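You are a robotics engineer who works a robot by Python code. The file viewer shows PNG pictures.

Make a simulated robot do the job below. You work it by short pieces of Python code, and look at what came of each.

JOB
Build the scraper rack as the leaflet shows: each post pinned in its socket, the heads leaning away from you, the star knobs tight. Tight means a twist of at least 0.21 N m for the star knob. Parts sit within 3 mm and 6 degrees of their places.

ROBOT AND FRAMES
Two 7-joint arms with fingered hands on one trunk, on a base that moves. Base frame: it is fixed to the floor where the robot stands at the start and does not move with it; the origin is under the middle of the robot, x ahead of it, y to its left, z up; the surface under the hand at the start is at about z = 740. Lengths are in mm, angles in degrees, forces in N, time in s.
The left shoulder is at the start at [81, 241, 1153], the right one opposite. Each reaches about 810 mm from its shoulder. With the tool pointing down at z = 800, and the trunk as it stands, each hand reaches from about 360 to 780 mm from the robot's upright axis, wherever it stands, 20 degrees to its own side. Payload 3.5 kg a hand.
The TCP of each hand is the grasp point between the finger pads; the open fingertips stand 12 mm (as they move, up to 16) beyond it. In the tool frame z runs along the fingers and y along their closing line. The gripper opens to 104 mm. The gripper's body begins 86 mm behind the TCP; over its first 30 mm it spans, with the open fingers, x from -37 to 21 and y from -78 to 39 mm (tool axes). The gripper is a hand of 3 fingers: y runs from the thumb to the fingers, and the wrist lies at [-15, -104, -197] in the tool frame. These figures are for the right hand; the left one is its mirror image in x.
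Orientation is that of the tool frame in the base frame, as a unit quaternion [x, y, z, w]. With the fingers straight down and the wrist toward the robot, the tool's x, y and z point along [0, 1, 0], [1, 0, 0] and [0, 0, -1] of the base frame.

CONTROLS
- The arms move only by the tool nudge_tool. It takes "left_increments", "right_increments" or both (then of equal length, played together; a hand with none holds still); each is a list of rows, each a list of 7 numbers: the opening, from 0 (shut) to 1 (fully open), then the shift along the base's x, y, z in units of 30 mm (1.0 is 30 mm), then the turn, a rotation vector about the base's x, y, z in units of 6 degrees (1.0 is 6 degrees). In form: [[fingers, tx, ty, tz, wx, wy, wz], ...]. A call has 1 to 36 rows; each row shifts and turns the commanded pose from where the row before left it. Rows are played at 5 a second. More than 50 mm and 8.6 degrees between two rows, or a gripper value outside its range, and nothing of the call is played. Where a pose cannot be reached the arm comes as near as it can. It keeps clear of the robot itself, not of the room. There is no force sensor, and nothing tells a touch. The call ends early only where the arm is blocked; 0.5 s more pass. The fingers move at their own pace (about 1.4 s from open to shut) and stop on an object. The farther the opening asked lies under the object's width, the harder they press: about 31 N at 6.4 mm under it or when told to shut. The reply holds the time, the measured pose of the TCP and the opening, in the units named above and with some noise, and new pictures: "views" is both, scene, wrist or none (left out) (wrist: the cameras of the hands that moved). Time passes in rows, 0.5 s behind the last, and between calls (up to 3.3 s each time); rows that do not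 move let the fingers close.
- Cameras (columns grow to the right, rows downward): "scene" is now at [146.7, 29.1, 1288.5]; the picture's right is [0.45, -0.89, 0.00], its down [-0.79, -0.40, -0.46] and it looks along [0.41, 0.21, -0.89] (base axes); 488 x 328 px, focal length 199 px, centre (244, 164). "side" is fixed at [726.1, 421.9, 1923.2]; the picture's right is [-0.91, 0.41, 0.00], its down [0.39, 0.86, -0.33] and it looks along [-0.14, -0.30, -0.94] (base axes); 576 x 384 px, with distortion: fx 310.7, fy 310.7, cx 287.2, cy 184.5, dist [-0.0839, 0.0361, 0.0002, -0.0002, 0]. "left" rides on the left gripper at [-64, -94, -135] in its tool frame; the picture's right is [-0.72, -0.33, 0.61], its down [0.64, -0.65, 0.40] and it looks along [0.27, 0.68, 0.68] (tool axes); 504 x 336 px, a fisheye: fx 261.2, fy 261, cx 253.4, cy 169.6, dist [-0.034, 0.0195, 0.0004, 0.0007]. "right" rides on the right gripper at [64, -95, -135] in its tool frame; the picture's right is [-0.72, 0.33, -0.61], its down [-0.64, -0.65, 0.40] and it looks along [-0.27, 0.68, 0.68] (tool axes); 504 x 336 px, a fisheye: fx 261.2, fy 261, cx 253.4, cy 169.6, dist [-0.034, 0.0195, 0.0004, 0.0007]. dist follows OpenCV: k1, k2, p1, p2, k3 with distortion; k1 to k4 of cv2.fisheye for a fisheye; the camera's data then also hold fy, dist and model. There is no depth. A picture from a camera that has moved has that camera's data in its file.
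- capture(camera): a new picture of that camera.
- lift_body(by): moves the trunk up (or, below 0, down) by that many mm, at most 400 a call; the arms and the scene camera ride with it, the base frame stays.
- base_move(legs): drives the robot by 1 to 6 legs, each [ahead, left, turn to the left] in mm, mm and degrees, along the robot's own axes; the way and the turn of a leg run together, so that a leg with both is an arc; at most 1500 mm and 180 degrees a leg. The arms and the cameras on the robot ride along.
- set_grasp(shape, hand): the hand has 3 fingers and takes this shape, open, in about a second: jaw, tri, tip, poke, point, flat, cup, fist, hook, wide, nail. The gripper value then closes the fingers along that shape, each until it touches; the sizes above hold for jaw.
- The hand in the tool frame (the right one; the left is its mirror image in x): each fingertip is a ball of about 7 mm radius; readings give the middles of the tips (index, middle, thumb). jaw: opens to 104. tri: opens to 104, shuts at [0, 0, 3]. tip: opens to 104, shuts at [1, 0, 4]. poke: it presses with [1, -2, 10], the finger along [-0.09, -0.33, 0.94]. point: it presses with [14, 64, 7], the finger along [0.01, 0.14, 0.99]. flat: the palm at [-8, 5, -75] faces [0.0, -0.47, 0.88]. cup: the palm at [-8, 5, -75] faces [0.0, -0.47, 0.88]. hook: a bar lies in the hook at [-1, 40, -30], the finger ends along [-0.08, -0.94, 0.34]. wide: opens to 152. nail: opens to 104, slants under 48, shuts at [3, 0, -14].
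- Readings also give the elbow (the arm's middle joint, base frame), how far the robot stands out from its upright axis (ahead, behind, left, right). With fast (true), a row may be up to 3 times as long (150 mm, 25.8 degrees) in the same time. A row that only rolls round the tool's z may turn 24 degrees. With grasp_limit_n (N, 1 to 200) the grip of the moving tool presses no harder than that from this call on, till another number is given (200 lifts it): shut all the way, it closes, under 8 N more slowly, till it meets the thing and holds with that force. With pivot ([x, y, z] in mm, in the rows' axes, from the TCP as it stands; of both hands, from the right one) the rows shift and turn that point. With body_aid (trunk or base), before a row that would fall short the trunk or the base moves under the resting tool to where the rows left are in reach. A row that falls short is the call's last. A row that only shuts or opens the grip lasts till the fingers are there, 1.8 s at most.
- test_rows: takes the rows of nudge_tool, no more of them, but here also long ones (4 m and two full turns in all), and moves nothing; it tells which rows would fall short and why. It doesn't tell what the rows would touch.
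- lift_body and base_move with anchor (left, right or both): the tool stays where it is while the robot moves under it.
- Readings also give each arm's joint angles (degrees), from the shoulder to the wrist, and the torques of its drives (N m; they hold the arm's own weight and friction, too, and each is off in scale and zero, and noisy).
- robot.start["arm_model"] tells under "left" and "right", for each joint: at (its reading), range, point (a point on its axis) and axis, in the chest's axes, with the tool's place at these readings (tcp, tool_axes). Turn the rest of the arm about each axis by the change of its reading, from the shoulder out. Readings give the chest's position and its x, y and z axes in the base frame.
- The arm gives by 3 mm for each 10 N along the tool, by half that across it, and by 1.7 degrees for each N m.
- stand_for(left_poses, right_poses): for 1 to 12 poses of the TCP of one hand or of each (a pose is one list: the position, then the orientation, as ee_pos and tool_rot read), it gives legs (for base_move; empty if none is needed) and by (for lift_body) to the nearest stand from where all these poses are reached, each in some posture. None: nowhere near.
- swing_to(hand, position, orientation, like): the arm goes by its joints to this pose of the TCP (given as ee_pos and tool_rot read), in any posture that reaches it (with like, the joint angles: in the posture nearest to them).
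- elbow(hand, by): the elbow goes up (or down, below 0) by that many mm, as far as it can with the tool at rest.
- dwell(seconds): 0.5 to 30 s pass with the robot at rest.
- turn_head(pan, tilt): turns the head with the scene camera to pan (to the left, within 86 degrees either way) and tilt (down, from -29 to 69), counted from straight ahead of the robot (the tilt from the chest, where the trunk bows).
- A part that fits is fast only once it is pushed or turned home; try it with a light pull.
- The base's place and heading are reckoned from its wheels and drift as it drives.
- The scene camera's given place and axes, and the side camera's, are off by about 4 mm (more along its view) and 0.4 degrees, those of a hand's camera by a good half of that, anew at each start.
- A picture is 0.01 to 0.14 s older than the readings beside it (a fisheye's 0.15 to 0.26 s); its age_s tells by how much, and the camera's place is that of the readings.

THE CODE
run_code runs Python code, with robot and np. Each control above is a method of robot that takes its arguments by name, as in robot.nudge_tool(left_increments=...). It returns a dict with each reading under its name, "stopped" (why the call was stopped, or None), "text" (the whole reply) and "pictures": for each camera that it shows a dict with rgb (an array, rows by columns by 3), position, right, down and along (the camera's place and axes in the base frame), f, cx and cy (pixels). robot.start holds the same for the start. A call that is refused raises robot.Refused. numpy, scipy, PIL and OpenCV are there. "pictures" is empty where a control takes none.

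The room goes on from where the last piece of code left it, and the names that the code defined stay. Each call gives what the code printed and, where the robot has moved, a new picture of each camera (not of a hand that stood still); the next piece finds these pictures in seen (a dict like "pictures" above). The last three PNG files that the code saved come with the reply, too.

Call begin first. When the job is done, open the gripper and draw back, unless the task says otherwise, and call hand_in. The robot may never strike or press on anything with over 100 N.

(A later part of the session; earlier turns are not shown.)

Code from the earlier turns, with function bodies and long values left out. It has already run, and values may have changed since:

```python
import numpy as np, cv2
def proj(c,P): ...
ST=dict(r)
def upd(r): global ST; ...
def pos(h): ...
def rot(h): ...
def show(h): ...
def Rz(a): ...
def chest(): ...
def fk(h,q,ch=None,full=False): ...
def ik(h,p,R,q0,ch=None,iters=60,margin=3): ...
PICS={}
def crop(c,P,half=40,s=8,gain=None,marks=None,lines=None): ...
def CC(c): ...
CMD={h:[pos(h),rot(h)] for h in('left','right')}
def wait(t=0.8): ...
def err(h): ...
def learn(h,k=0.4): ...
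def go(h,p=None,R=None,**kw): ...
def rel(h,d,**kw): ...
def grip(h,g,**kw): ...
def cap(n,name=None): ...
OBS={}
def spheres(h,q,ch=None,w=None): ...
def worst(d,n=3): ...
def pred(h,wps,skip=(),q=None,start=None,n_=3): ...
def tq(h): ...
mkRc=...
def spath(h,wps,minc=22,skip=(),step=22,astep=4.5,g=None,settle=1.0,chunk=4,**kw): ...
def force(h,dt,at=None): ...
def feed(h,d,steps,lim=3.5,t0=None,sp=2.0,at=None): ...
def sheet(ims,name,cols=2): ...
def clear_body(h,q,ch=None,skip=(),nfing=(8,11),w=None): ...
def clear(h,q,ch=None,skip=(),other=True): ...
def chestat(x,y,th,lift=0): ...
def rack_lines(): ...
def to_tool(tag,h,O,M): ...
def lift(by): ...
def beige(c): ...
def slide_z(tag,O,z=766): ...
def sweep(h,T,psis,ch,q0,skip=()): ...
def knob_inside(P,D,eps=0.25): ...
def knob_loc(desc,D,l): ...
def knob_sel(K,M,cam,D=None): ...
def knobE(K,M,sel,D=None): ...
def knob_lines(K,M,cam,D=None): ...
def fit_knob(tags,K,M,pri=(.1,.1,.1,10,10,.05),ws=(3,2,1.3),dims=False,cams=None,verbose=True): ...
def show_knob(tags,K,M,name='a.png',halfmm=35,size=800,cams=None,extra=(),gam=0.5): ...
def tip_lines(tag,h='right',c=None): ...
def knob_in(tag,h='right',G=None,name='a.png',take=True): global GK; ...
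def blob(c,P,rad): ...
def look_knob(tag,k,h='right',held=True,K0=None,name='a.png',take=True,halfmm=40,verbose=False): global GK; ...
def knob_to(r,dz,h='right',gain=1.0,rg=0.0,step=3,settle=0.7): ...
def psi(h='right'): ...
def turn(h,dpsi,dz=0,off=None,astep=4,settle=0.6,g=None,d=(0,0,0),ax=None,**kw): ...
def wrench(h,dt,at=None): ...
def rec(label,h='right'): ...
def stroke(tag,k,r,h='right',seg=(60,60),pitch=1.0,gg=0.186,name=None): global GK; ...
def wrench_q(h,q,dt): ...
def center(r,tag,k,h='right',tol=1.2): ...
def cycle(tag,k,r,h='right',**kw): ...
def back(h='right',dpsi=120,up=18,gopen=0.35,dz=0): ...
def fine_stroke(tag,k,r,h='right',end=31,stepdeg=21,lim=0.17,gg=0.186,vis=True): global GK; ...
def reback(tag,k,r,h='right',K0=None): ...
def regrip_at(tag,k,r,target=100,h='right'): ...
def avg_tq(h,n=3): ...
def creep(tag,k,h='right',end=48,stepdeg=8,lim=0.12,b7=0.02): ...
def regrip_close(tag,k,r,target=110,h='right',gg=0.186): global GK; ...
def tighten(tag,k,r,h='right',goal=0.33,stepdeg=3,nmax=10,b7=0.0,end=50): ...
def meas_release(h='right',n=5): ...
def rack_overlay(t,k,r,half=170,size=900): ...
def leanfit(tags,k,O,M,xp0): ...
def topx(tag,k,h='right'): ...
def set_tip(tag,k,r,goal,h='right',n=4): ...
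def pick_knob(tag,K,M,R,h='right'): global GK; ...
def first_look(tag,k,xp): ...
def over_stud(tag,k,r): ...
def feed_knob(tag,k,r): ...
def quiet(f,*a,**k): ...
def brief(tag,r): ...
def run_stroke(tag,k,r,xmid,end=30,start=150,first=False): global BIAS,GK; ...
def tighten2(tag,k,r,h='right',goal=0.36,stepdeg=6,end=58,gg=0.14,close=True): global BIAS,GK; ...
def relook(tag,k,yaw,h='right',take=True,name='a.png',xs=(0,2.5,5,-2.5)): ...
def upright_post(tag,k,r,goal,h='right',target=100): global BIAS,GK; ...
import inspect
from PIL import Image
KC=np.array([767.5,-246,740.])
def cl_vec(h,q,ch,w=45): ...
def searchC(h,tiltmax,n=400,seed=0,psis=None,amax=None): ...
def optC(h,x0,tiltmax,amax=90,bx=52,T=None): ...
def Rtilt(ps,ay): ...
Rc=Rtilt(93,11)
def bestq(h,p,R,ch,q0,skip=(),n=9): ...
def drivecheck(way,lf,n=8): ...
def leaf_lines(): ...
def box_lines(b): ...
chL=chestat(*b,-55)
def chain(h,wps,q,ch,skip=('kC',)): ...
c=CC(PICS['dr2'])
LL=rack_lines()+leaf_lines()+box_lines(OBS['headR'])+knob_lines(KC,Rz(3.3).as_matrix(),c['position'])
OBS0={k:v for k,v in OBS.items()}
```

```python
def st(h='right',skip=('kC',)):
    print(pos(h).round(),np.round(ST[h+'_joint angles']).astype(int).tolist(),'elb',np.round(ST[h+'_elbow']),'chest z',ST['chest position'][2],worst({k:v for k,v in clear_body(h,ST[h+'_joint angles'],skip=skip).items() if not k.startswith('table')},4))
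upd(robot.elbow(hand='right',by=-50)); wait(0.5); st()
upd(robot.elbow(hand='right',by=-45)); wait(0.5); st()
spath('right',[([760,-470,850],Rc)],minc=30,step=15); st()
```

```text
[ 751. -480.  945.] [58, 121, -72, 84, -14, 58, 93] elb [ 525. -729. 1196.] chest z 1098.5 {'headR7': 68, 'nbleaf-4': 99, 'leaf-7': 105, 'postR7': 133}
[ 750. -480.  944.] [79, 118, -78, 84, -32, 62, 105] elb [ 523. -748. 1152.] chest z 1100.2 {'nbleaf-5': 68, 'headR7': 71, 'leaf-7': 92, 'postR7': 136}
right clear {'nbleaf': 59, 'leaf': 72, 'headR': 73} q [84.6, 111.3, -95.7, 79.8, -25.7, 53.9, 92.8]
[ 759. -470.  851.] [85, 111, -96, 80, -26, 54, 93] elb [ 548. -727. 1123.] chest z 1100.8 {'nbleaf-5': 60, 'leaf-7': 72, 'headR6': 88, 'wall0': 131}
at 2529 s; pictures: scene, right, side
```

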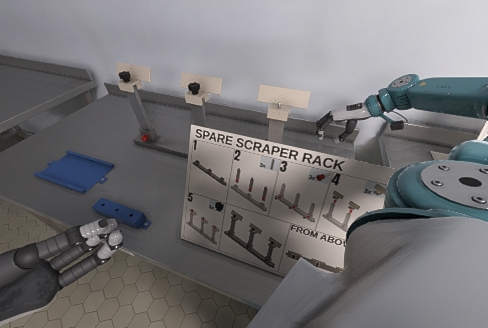

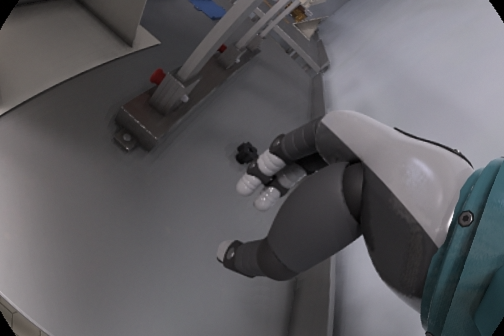

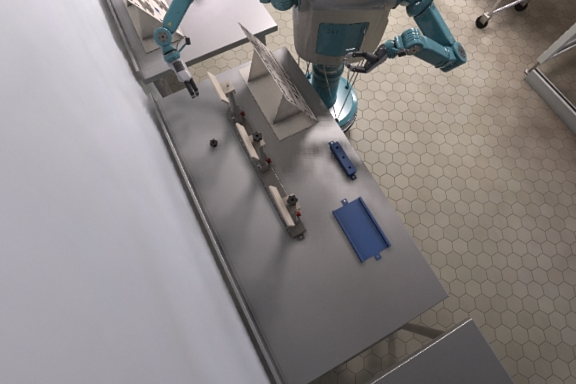

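```python
c=cap('right','kc1'); c['mask']=mkRc
K,M=fit_knob(['dr2','kc1'],KC+[2,-10,0],Rz(3.3).as_matrix(),pri=(.05,.05,5,10,10,.05),ws=(5,3,2,1.3)); print(K,np.degrees(np.arctan2(M[1,0],M[0,0])))
show_knob(['dr2','kc1'],K,M,name='a.png')
q=np.array(ST['right_joint angles'])
q=chain('right',[(CMD['right'][0],Rc),([768,-400,810],Rc),([K[0],-330,795],Rc),([K[0],K[1],790],Rc),([K[0],K[1],761],Rc)],q,chest())
spath('right',[([768,-400,810],Rc)],minc=30,step=12,g=0.42,skip=('kC','table')); st()
```

```text
{'dr2': (80, 0.35), 'kc1': (63, 0.35)}
knob [-2.02, -0.57, 0.74, 0.0, 0.0, -0.01] sd [0.24, 0.82, 0.66, 0.06, 0.06, 1.58]
[ 767.5 -256.6  740.7] 3.2888488972230028
[ 768. -400.  810.] 0 {'leaf': 48, 'nbleaf': 64, 'headR': 80} [85, 100, -99, 76, -24, 46, 94]
[ 767.5 -330.   795. ] 0 {'leaf': 31, 'headR': 66, 'rail': 93} [84, 90, -98, 73, -27, 41, 100]
[ 767.5 -256.6  790. ] 0 {'leaf': 17, 'headR': 30, 'postR': 53} [86, 79, -97, 66, -32, 39, 107]
[ 767.5 -256.6  761. ] 0 {'leaf': 9, 'headR': 29, 'postR': 53} [81, 77, -96, 62, -26, 37, 100]
right clear {'leaf': 47, 'table': 52, 'nbleaf': 73} q [83.0, 99.5, -98.2, 75.3, -22.8, 45.9, 92.5]
[ 768. -400.  810.] [83, 100, -98, 75, -23, 46, 92] elb [ 577. -679. 1100.] chest z 1100.8 {'leaf-7': 47, 'headR3': 83, 'nbleaf-5': 90, 'sockR7': 106}
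at 2532 s; pictures: scene, right, side, a.png
```

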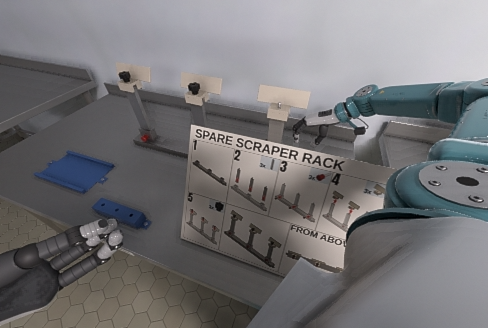

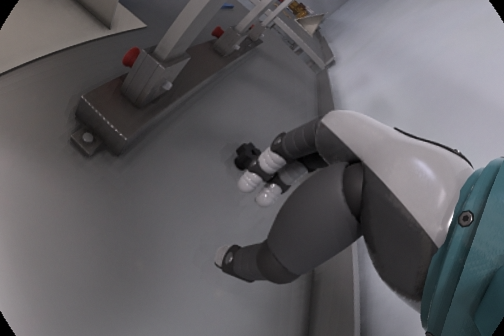

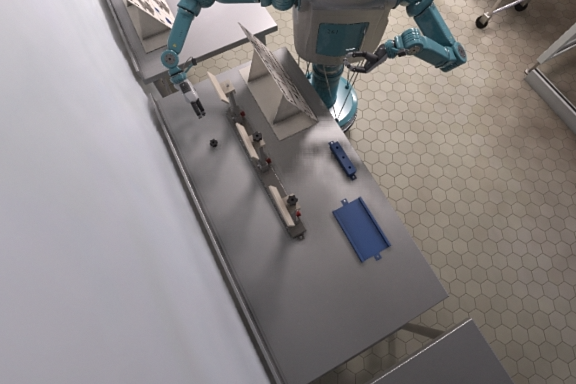

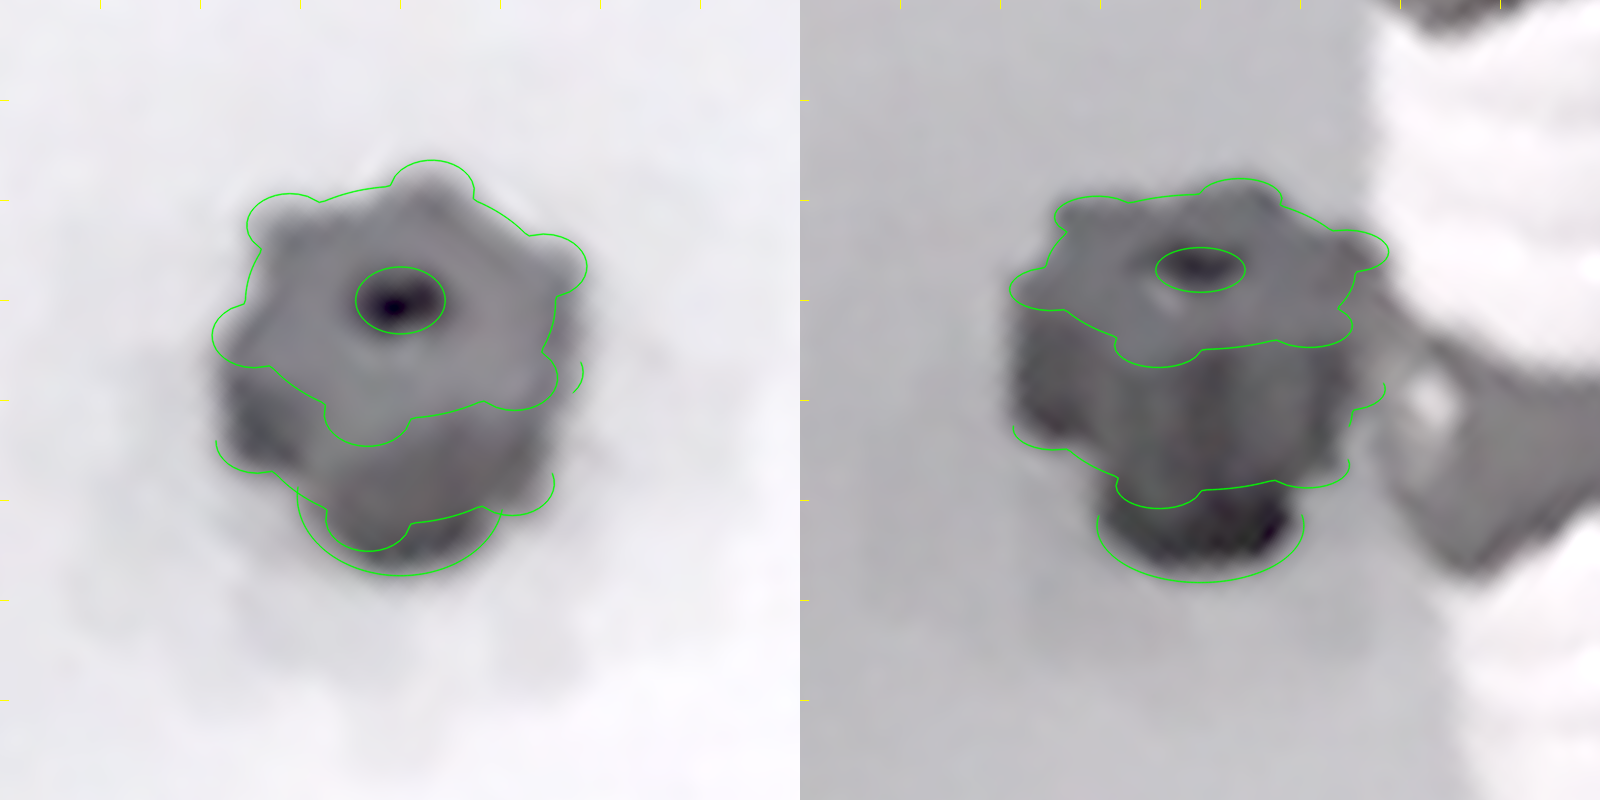

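```python
spath('right',[([768,-340,800],Rc)],minc=25,step=10,skip=('kC','table'),chunk=3); st()
for y,z in ((-340,800),(-300,795),(-257,790),(-257,761)):
    for j1 in (85,100,115,130):
        q0=np.array(ST['right_joint angles']); 
        best=None
        for d in np.linspace(0,60,7):
            q=q0.copy(); q[0]+=d; q[2]-=d; q,e=ik('right',[768,y,z],Rc,q)
            if e<1 and (best is None or abs(q[0]-j1)<abs(best[0]-j1)): best=q
        print(y,z,best.round().astype(int).tolist(),fk('right',best,None,True)[2][3].round(),worst({k:v for k,v in clear_body('right',best,skip=('kC',)).items() if not k.startswith('table')},2))
```

```text
right clear {'leaf': 33, 'table': 42, 'headR': 70} q [81.6, 92.0, -95.0, 74.0, -27.1, 41.2, 99.0]
[ 766. -339.  799.] [82, 92, -95, 74, -27, 41, 99] elb [ 596. -647. 1086.] chest z 1100.8 {'leaf-7': 33, 'headR2': 71, 'postR3': 98, 'rail7': 101}
-340 800 [82, 92, -95, 74, -27, 41, 99] [ 596. -645. 1087.] {'leaf-7': 33, 'headR2': 71}
-340 800 [102, 92, -114, 74, -29, 42, 100] [ 595. -647. 1084.] {'leaf-7': 32, 'headR2': 71}
-340 800 [112, 92, -124, 74, -30, 42, 101] [ 595. -647. 1082.] {'leaf-7': 32, 'headR2': 71}
-340 800 [132, 93, -142, 74, -33, 43, 103] [ 594. -649. 1077.] {'leaf-7': 30, 'headR2': 71}
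-300 795 [82, 86, -94, 71, -31, 40, 104] [ 604. -617. 1077.] {'leaf-6': 23, 'headR4': 46}
-300 795 [101, 86, -115, 71, -27, 39, 102] [ 605. -615. 1083.] {'leaf-6': 27, 'headR4': 46}
-300 795 [111, 85, -126, 71, -25, 39, 100] [ 605. -613. 1086.] {'leaf-6': 29, 'headR4': 46}
-300 795 [126, 84, -144, 71, -20, 38, 97] [ 607. -609. 1094.] {'leaf-7': 32, 'headR4': 46}
-257 790 [83, 79, -93, 66, -34, 39, 108] [ 610. -584. 1066.] {'leaf-6': 14, 'headR-1': 30}
-257 790 [100, 79, -116, 66, -24, 37, 102] [ 612. -578. 1080.] {'leaf-6': 24, 'headR-1': 29}
-257 790 [117, 76, -139, 66, -11, 36, 94] [ 613. -567. 1097.] {'headR-1': 28, 'leaf-7': 32}
-257 790 [120, 75, -144, 66, -7, 36, 92] [ 613. -564. 1101.] {'headR-1': 28, 'leaf-7': 34}
-257 761 [89, 76, -107, 62, -20, 37, 97] [ 611. -568. 1064.] {'leaf-6': 14, 'headR-1': 28}
-257 761 [97, 75, -119, 62, -14, 36, 93] [ 612. -563. 1072.] {'leaf-6': 20, 'headR-1': 28}
-257 761 [112, 72, -143, 62, 5, 36, 83] [ 614. -547. 1091.] {'headR-1': 26, 'leaf-7': 29}
-257 761 [112, 72, -143, 62, 5, 36, 83] [ 614. -547. 1091.] {'headR-1': 26, 'leaf-7': 29}
at 2535 s; pictures: scene, right, side
```

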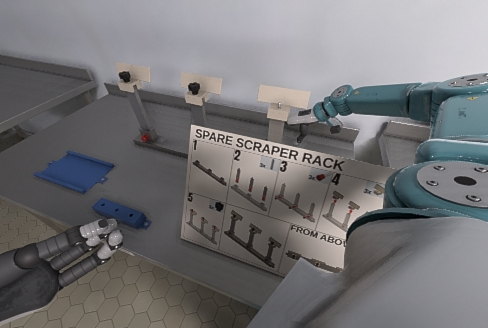

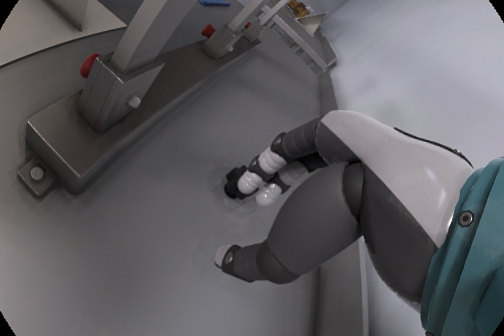

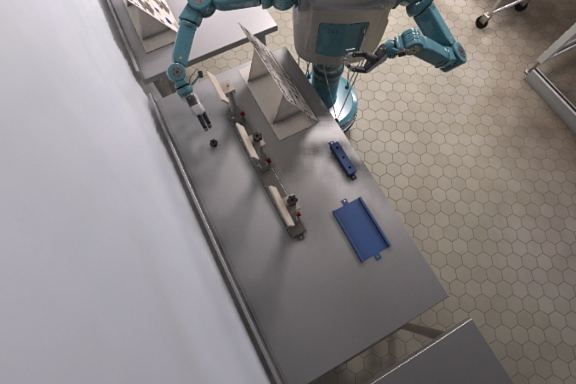

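```python
c=cap('left','dl2')
def arm_circ(h,c,idx):
    C,rr=spheres(h,ST[h+'_joint angles']); L=[]
    for i in idx:
        v=C[i]-c['position']; v/=np.linalg.norm(v); a=np.cross(v,[0,0,1]); a/=np.linalg.norm(a); b=np.cross(v,a)
        L.append([C[i]+rr[i]*(a*np.cos(t)+b*np.sin(t)) for t in np.linspace(0,6.29,30)])
    return L
print(proj(c,np.array([490,-580,1006.])))
Image.fromarray(c['rgb']).resize((1512,1008),Image.LANCZOS).save('b.png')
sheet([crop(CC(c),(310,235),half=100,s=6,lines=leaf_lines()+arm_circ('right',c,range(10)))],'a.png',1)
```

```text
[[302.5 295.1]]
crop origin 210 135 s 6
at 2535 s; pictures: b.png, a.png
```

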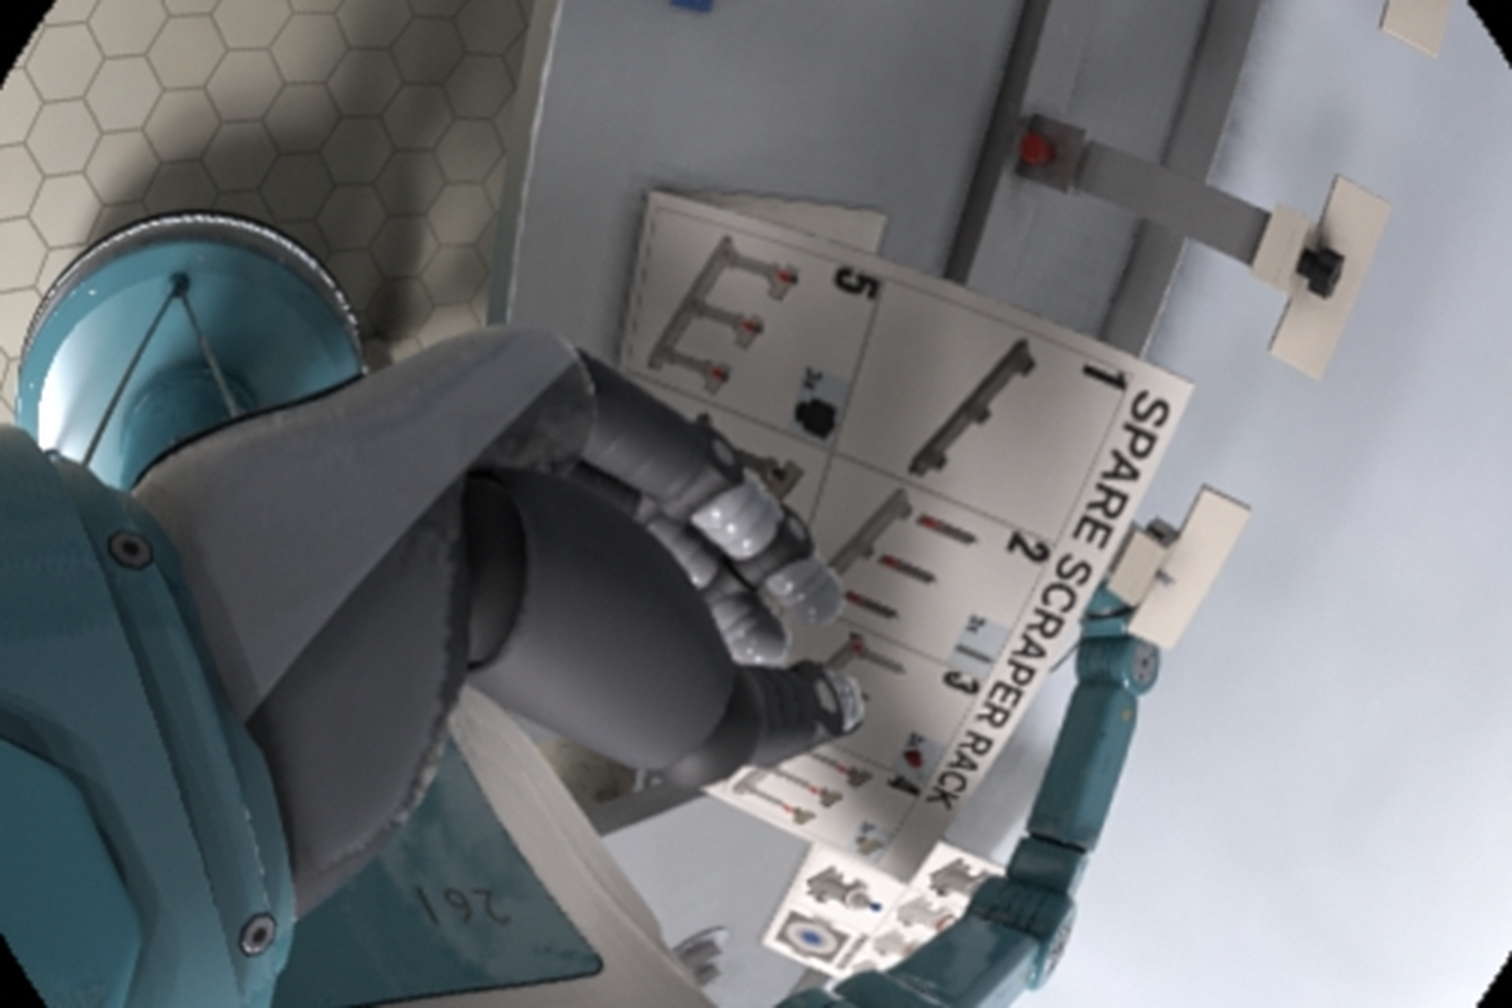

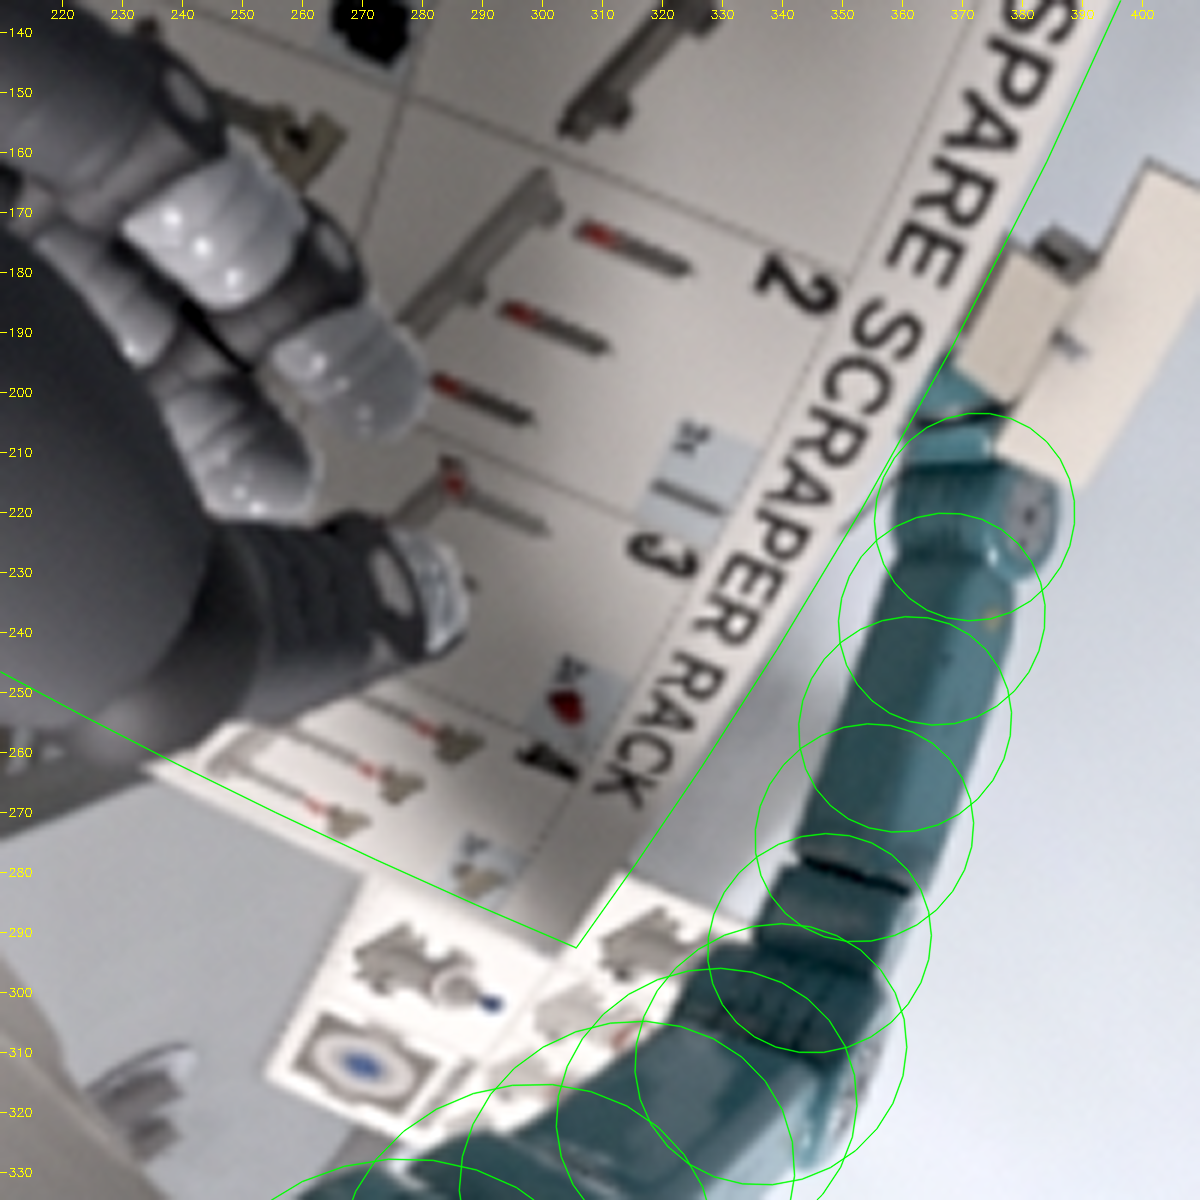

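```python
spath('right',[([768,-295,798],Rc)],minc=20,step=8,skip=('kC','table'),chunk=3); st()
r=upd(robot.elbow(hand='right',by=10)); wait(0.5); st(); print([l for l in r['text'].split('\n') if 'elbow' in l])
```

```text
right clear {'leaf': 22, 'table': 41, 'headR': 42} q [82.3, 85.5, -93.0, 69.9, -31.4, 40.4, 104.3]
[ 768. -295.  797.] [82, 86, -93, 70, -31, 40, 104] elb [ 603. -614. 1075.] chest z 1100.8 {'leaf-6': 22, 'headR4': 42, 'postR4': 80, 'rail10': 103}
[ 767. -295.  798.] [94, 85, -106, 69, -29, 40, 103] elb [ 603. -610. 1082.] chest z 1103.8 {'leaf-6': 27, 'headR4': 41, 'postR4': 79, 'rail10': 102}
['left_elbow: [-228.8, -107.6, 953.4]', 'right_elbow: [604.6, -608.7, 1086.5]']
at 2540 s; pictures: scene, right, side
```

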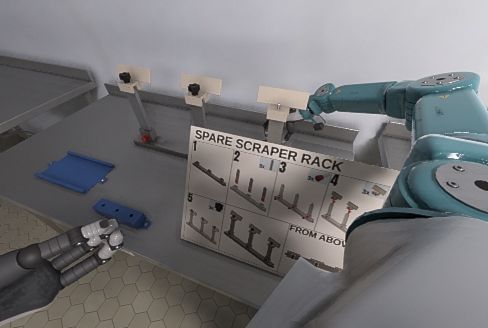

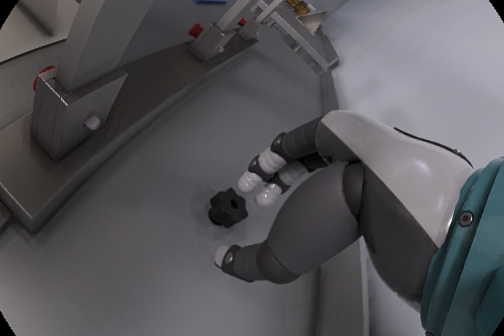

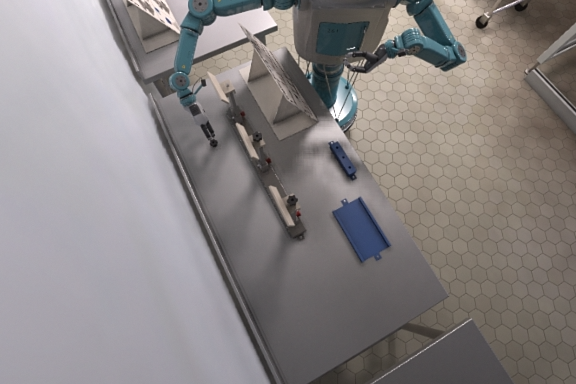

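```python
r=upd(robot.elbow(hand='right',by=12)); wait(0.6); st(); learn('right')
c=cap('right','kc2'); c['mask']=mkRc
K,M=fit_knob(['kc2'],K,M,pri=(.05,.05,5,10,10,.05),ws=(5,3,2,1.3)); print(K,np.degrees(np.arctan2(M[1,0],M[0,0])))
show_knob(['kc2'],K,M,name='a.png')
print(ST['right_fingertips'],ST['right_gripper_width'], err('right'))
```

```text
[ 769. -296.  798.] [104, 84, -120, 69, -24, 39, 100] elb [ 604. -607. 1089.] chest z 1106.9 {'leaf-6': 31, 'headR4': 41, 'postR4': 79, 'rail10': 101}
{'kc2': (46, 0.28)}
knob [0.73, -1.38, 0.0, 0.0, 0.0, -0.16] sd [0.14, 0.23, 0.12, 0.06, 0.06, 1.13]
[ 768.2 -257.9  740.7] 3.1270593336267316
[[9.4, 28.8, 3.8], [-8.8, 28.4, 3.0], [-1.4, -28.6, 2.9]] 42.6 (array([ 0.4, -1. ,  0. ]), array([-0.2,  0.1, -0.1]))
at 2542 s; pictures: scene, side, a.png
```

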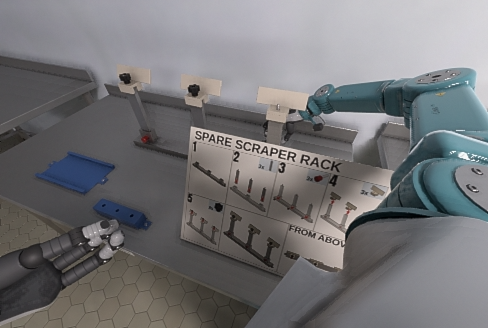

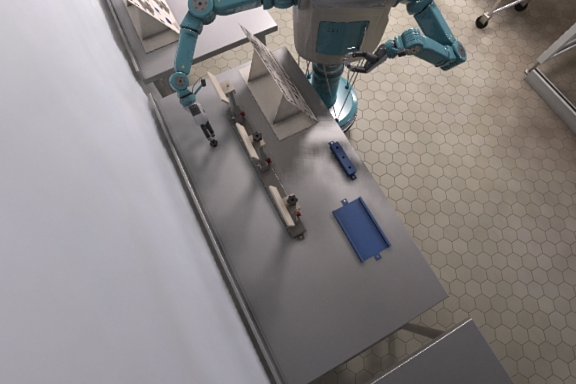

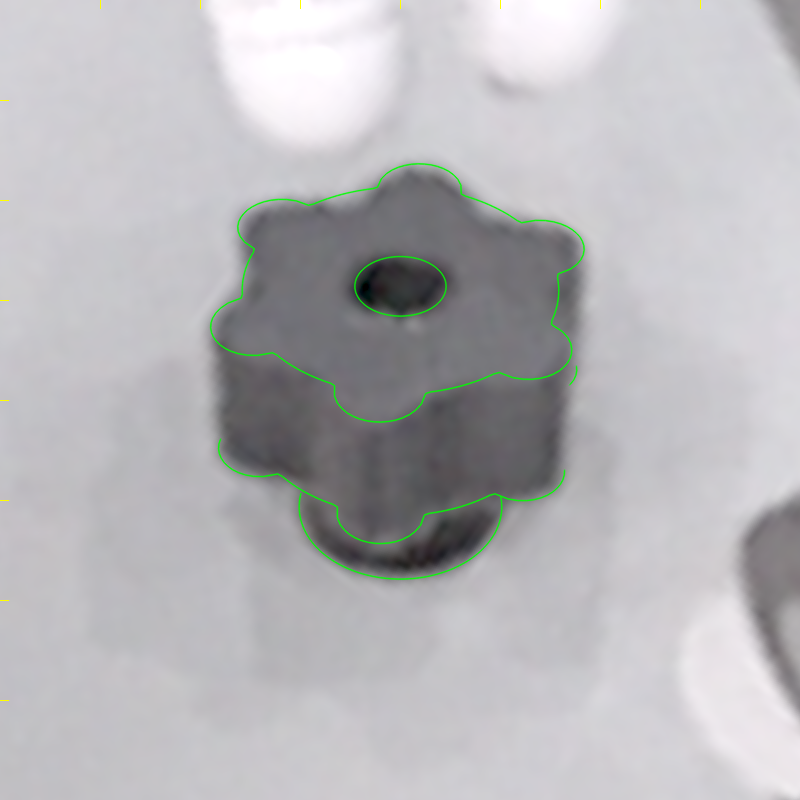

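```python
KCm,MCm=K.copy(),M.copy()
pg=K+[0,0,19.2]-Rc.apply([1.2,0.3,3.5]); print(pg)
spath('right',[(pg+[0,0,30],Rc)],minc=20,step=8,skip=('kC','table'),chunk=3); st()
c=cap('right','kc3'); c['mask']=mkRc
K,M=fit_knob(['kc3'],K,M,pri=(.05,.05,5,10,10,.05),ws=(3,2,1.3)); print(K,np.degrees(np.arctan2(M[1,0],M[0,0])))
show_knob(['kc3'],K,M,name='a.png',extra=tip_lines('kc3','right'),halfmm=45,size=800)
print(pred('right',[(pg,Rc)],skip=('kC',)))
```

```text
[ 769.5 -258.8  763.3]
right clear {'leaf': 25, 'headR': 30, 'table': 37} q [101.3, 78.4, -116.2, 65.1, -24.8, 38.4, 102.9]
[ 769. -257.  793.] [101, 78, -116, 65, -25, 38, 103] elb [ 611. -578. 1080.] chest z 1101.2 {'leaf-6': 25, 'headR-1': 31, 'postR4': 55, 'sockR4': 91}
{'kc3': (47, 0.28)}
knob [-0.45, 1.38, -0.01, -0.0, -0.0, -0.09] sd [0.13, 0.19, 0.12, 0.06, 0.06, 0.96]
[ 767.8 -256.6  740.7] 3.037266679488174
({'table': 6, 'leaf': 17, 'headR': 30}, 0, [94, 76, -115, 61, -16, 37, 94])
at 2545 s; pictures: scene, right, side, a.png
```

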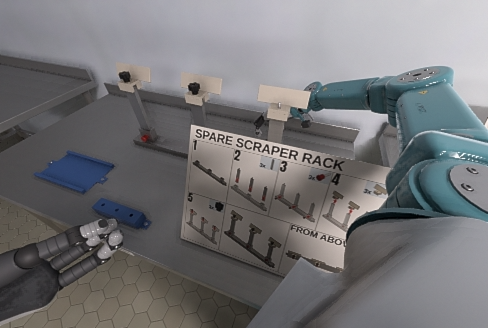

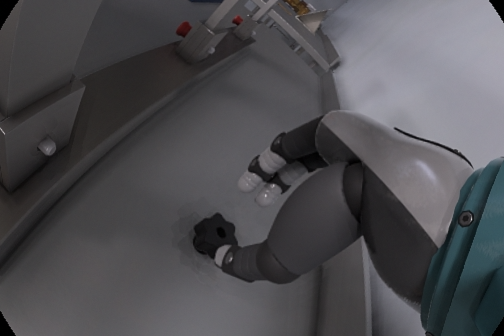

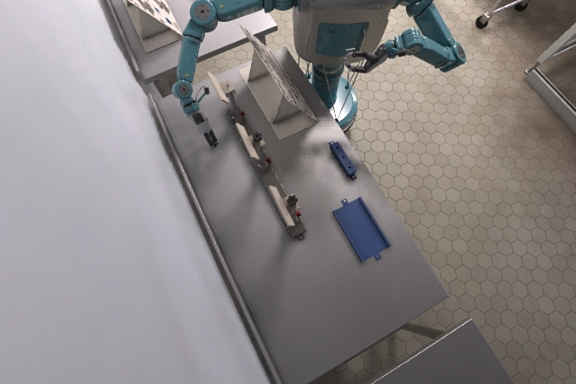

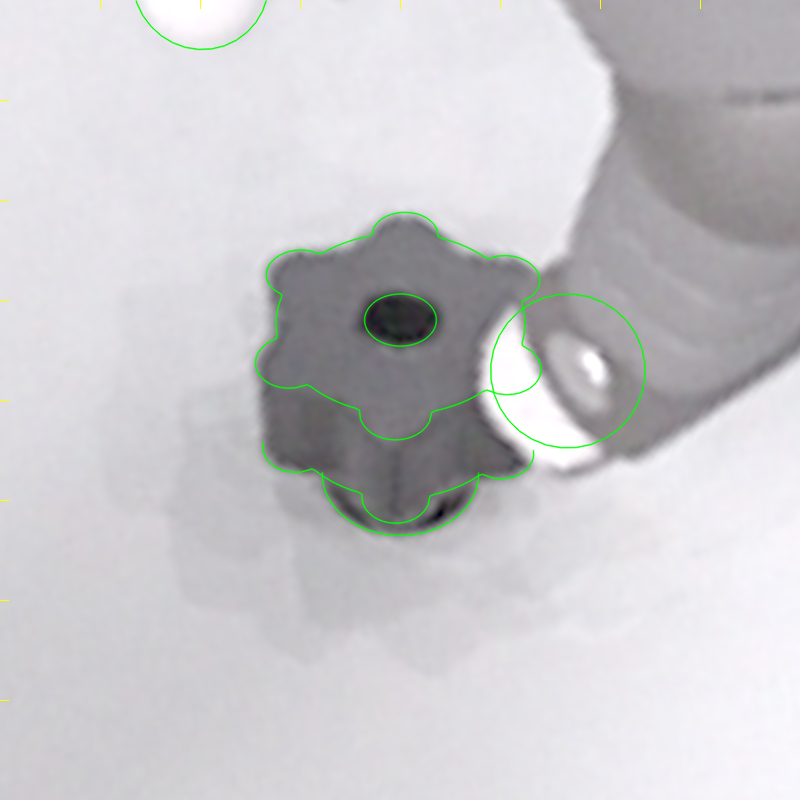

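```python
r=upd(robot.elbow(hand='right',by=12)); wait(0.6); st(); learn('right')
K=(K+KCm)/2
pg=K+[0,0,19.5]-Rc.apply([1.2,0.3,3.5])
spath('right',[(pg+[0,0,15],Rc)],minc=15,step=6,skip=('kC','table'),chunk=3); st()
t0=tq('right'); go('right',pg,Rc,step=5); print(force('right',tq('right')-t0)); st()
c=cap('right','kc4'); c['mask']=mkRc
K2,M2=fit_knob(['kc4'],K,M,pri=(.05,.05,5,10,10,.05),ws=(3,2,1.3)); print(K2,np.degrees(np.arctan2(M2[1,0],M2[0,0])))
show_knob(['kc4'],K2,M2,name='a.png',extra=tip_lines('kc4','right'),halfmm=45,size=800)
print(rot('right').inv().apply(K2+[0,0,19.5]-pos('right')))
```

```text
[ 769. -257.  793.] [111, 77, -130, 65, -18, 38, 99] elb [ 610. -572. 1090.] chest z 1099.9 {'leaf-7': 29, 'headR-1': 30, 'postR4': 54, 'sockR4': 91}
right clear {'table': 22, 'leaf': 26, 'headR': 30} q [107.2, 76.5, -127.9, 64.3, -14.5, 36.4, 95.3]
[ 769. -259.  780.] [107, 76, -128, 64, -14, 36, 95] elb [ 613. -568. 1084.] chest z 1099.9 {'leaf-7': 26, 'headR-1': 29, 'postR4': 55, 'sockR4': 80}
[ 0.1  1.4 -1.3]
[ 770. -258.  763.] [103, 75, -126, 62, -10, 36, 91] elb [ 610. -561. 1077.] chest z 1099.9 {'leaf-6': 23, 'headR-1': 29, 'postR4': 54, 'sockR4': 69}
{'kc4': (20, 0.29)}
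knob [0.69, 0.16, -0.0, 0.0, -0.0, -0.97] sd [0.17, 0.37, 0.12, 0.06, 0.06, 2.45]
[ 768.7 -257.1  740.7] 2.068187022611285
[1.1 0.6 3.1]
at 2550 s; pictures: scene, right, side, a.png
```

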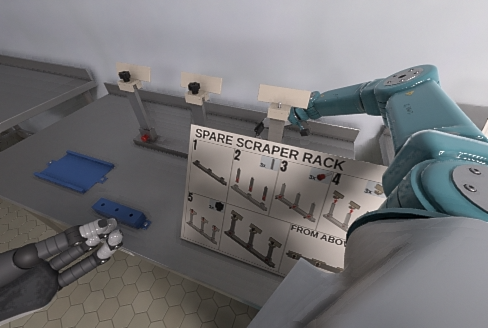

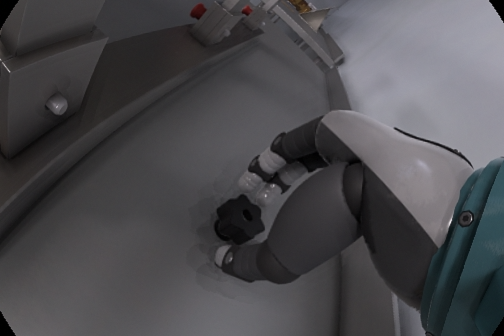

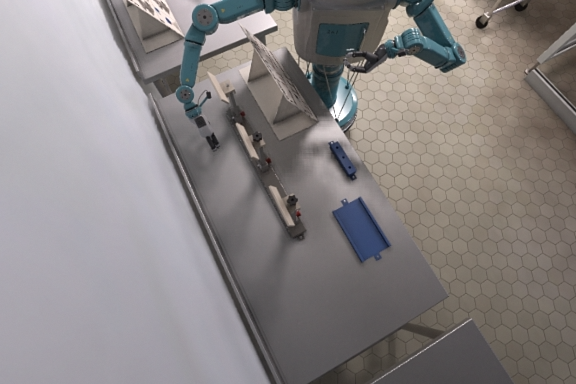

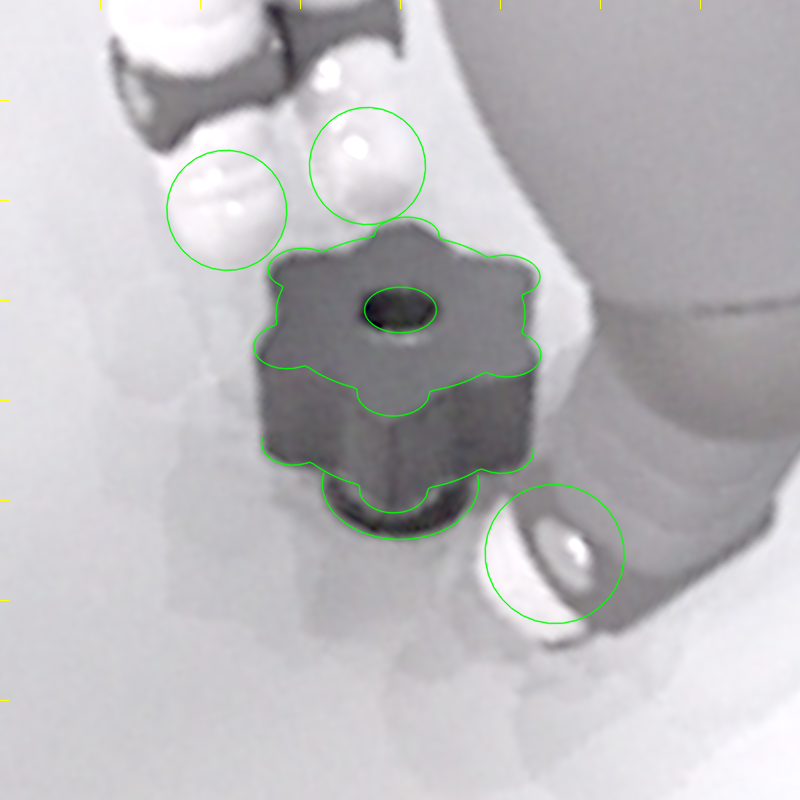

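```python
GK=to_tool('kc4','right',K2,M2)
grip('right',0.27,grasp_limit_n=14); grip('right',0.186)
Kk,Mk=knob_in('kc5','right',name=None); print('tilt',np.degrees(Mk[:2,2]),Kk)
rel('right',[0,0,10],step=5,free=False); st()
Kk,Mk=knob_in('kc6','right'); print('tilt',np.degrees(Mk[:2,2]),Kk)
```

```text
right width 27.5 tips [[9.1, 21.4, 4.2], [-9.0, 21.1, 3.7], [-0.1, -20.5, 2.9]]
right width 27.0 tips [[9.2, 19.3, 3.4], [-8.3, 19.4, 3.2], [-0.3, -20.3, 2.8]]
kc5 56 in tool [ 0.5 -0.9 24.7] axis in tool [-0.   9.8] yaw 1.9 tips [[9.2, 19.3, 3.4], [-8.3, 19.4, 3.2], [-0.3, -20.3, 2.8]]
tilt [-0.1 -1.1] [ 768.5 -254.5  739.5]
[ 770. -259.  772.] [105, 76, -127, 63, -13, 36, 94] elb [ 609. -564. 1079.] chest z 1099.9 {'leaf-7': 25, 'headR-1': 30, 'postR4': 55, 'sockR4': 76}
kc6 54 in tool [ 0.1 -0.5 25.6] axis in tool [0.3 9.6] yaw 1.7 tips [[9.2, 19.3, 3.4], [-8.3, 19.4, 3.2], [-0.3, -20.3, 2.8]]
tilt [-0.4 -1.2] [ 769.7 -254.4  747.1]
at 2555 s; pictures: scene, right, side, a.png
```

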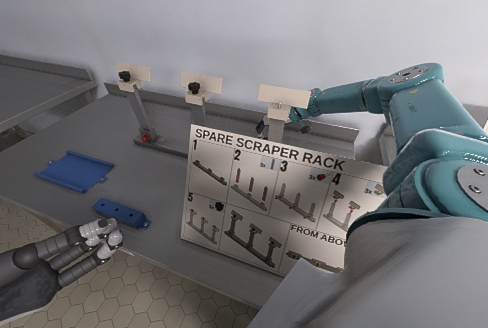

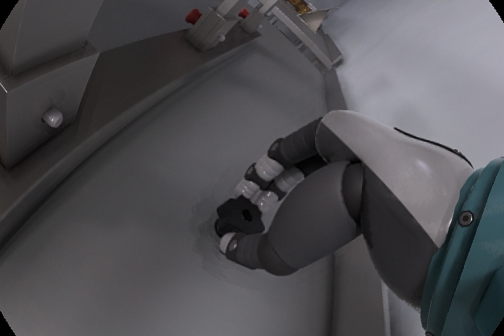

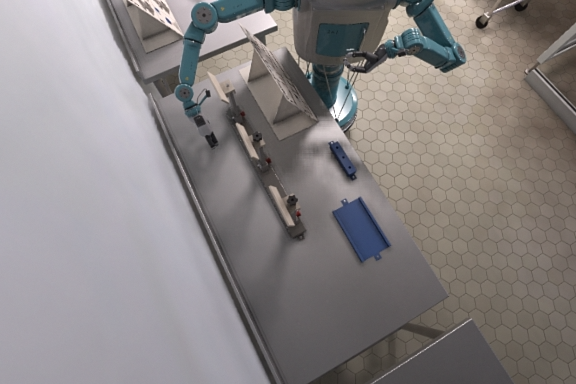

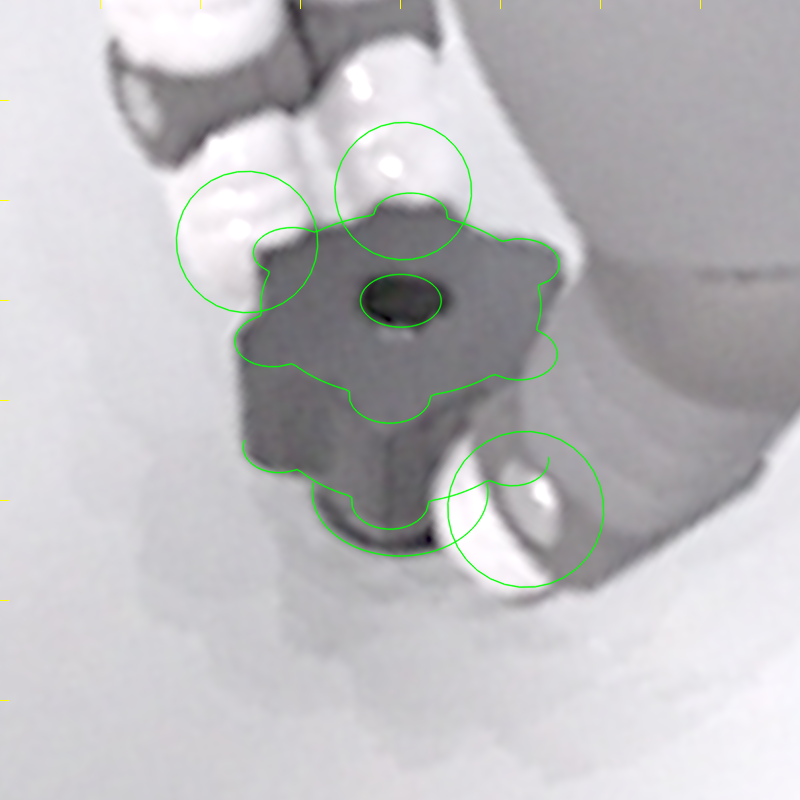

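```python
p0=CMD['right'][0].copy()
spath('right',[(p0+[0,-15,12],Rc),(p0+[0,-85,15],Rc)],minc=20,step=8,skip=('kC','table'),chunk=3); st()
spath('right',[([760,-400,790],Rc),([745,-460,785],Rc)],minc=20,step=10,skip=('kC','table'),chunk=3); st()
Kk,Mk=knob_in('kc7','right'); print('tilt',np.degrees(Mk[:2,2]),Kk)
```

```text
right clear {'leaf': 26, 'table': 29, 'headR': 40} q [111.5, 91.9, -125.4, 72.6, -26.8, 41.6, 97.4]
[ 768. -345.  789.] [112, 92, -125, 73, -27, 42, 97] elb [ 593. -648. 1080.] chest z 1099.9 {'leaf-6': 30, 'headR1': 78, 'rail7': 97, 'postR3': 100}
right clear {'table': 29, 'leaf': 34, 'nbleaf': 60} q [107.0, 109.5, -119.3, 79.3, -30.7, 49.0, 90.8]
[ 747. -459.  784.] [107, 110, -119, 79, -31, 49, 91] elb [ 550. -726. 1076.] chest z 1099.9 {'leaf-7': 55, 'nbleaf-5': 60, 'rail7': 100, 'headR3': 114}
kc7 52 in tool [ 1.2 -0.5 26. ] axis in tool [-2.6  8.7] yaw 2.1 tips [[8.7, 20.1, 4.4], [-8.9, 20.9, 4.0], [0.7, -20.1, 3.1]]
tilt [ 2.6 -2.3] [ 745.6 -454.9  758. ]
at 2566 s; pictures: scene, right, side, a.png
```

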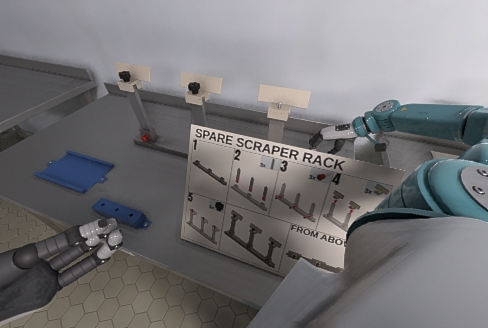

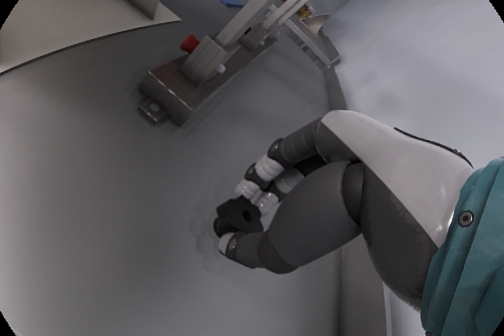

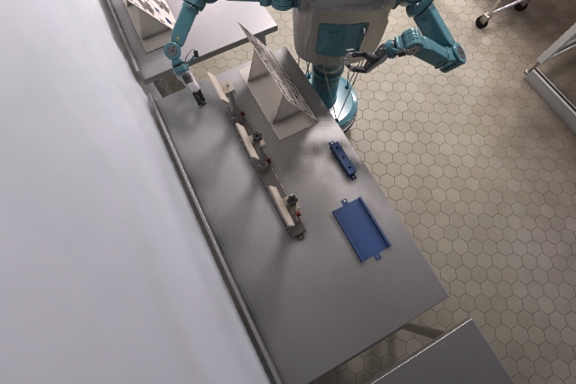

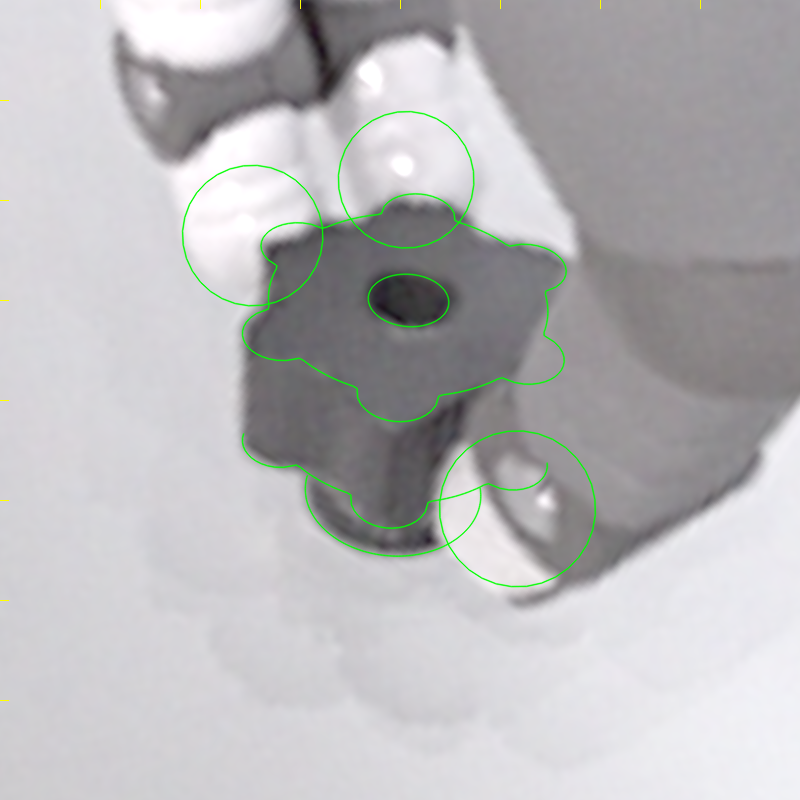

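```python
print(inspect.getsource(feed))
go('right',[745,-460,768],Rc,step=5)
t0=avg_tq('right') if 'avg_tq' in globals() else tq('right')
for i in range(7):
    rel('right',[0,0,-1],step=1,free=False,settle=0.5); F=force('right',tq('right')-t0); print(CMD['right'][0][2].round(1),pos('right')[2],F)
    if F[2]>2.5 or CMD['right'][0][2]<762.2: break
```

```text
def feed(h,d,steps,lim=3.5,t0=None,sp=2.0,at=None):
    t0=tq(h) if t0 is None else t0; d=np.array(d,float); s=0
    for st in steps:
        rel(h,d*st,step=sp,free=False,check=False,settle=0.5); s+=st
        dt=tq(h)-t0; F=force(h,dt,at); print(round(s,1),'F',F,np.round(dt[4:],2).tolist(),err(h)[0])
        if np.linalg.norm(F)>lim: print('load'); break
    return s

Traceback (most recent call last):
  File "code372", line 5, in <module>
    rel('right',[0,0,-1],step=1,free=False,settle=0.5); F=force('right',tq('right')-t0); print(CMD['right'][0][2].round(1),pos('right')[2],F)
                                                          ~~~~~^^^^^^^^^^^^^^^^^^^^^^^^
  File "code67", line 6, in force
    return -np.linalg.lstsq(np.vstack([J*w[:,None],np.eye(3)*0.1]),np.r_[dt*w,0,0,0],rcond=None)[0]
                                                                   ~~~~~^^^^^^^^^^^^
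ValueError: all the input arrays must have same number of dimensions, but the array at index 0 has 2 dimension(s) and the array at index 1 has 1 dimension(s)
at 2571 s; pictures: scene, right, side
```

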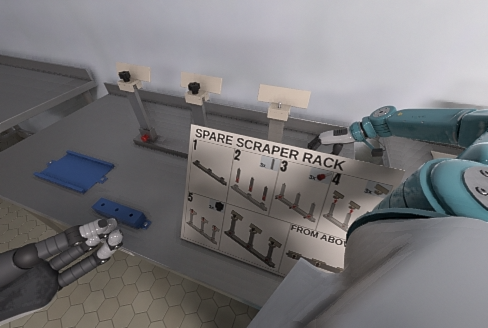

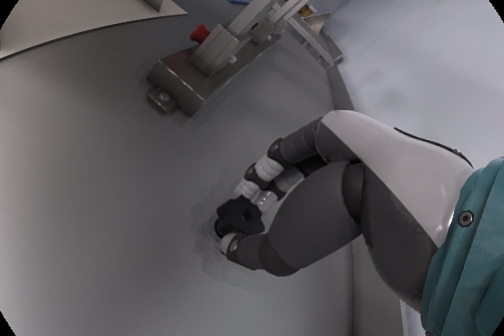

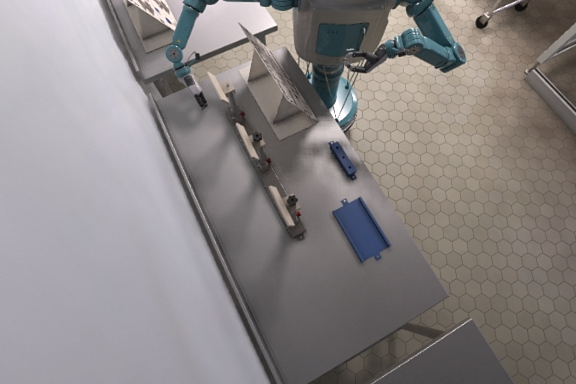

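```python
print(CMD['right'][0],pos('right'))
s=feed('right',[0,0,-1],[1]*6,lim=2.5); print(CMD['right'][0],pos('right'))
```

```text
[ 744.8 -459.9  767.3] [ 745.7 -460.7  768. ]
1 F [ 0.  -0.2  0.2] [0.02, 0.01, -0.02] [ 0.6 -0.7 -0.1]
2 F [ 0.1 -0.2  0.1] [0.02, 0.03, 0.01] [ 0.6 -0.8 -0. ]
3 F [ 0.  -0.  -0.2] [0.03, 0.01, 0.0] [ 0.6 -0.8  0.9]
4 F [-0.  -0.1  1.4] [-0.1, -0.04, 0.0] [ 0.  -1.7  0.1]
5 F [ 1.  -0.8  4.4] [-0.28, 0.12, -0.01] [-0.6 -2.   0.5]
load
[ 744.8 -459.9  762.3] [ 744.2 -461.9  762.8]
at 2576 s; pictures: scene, right, side
```

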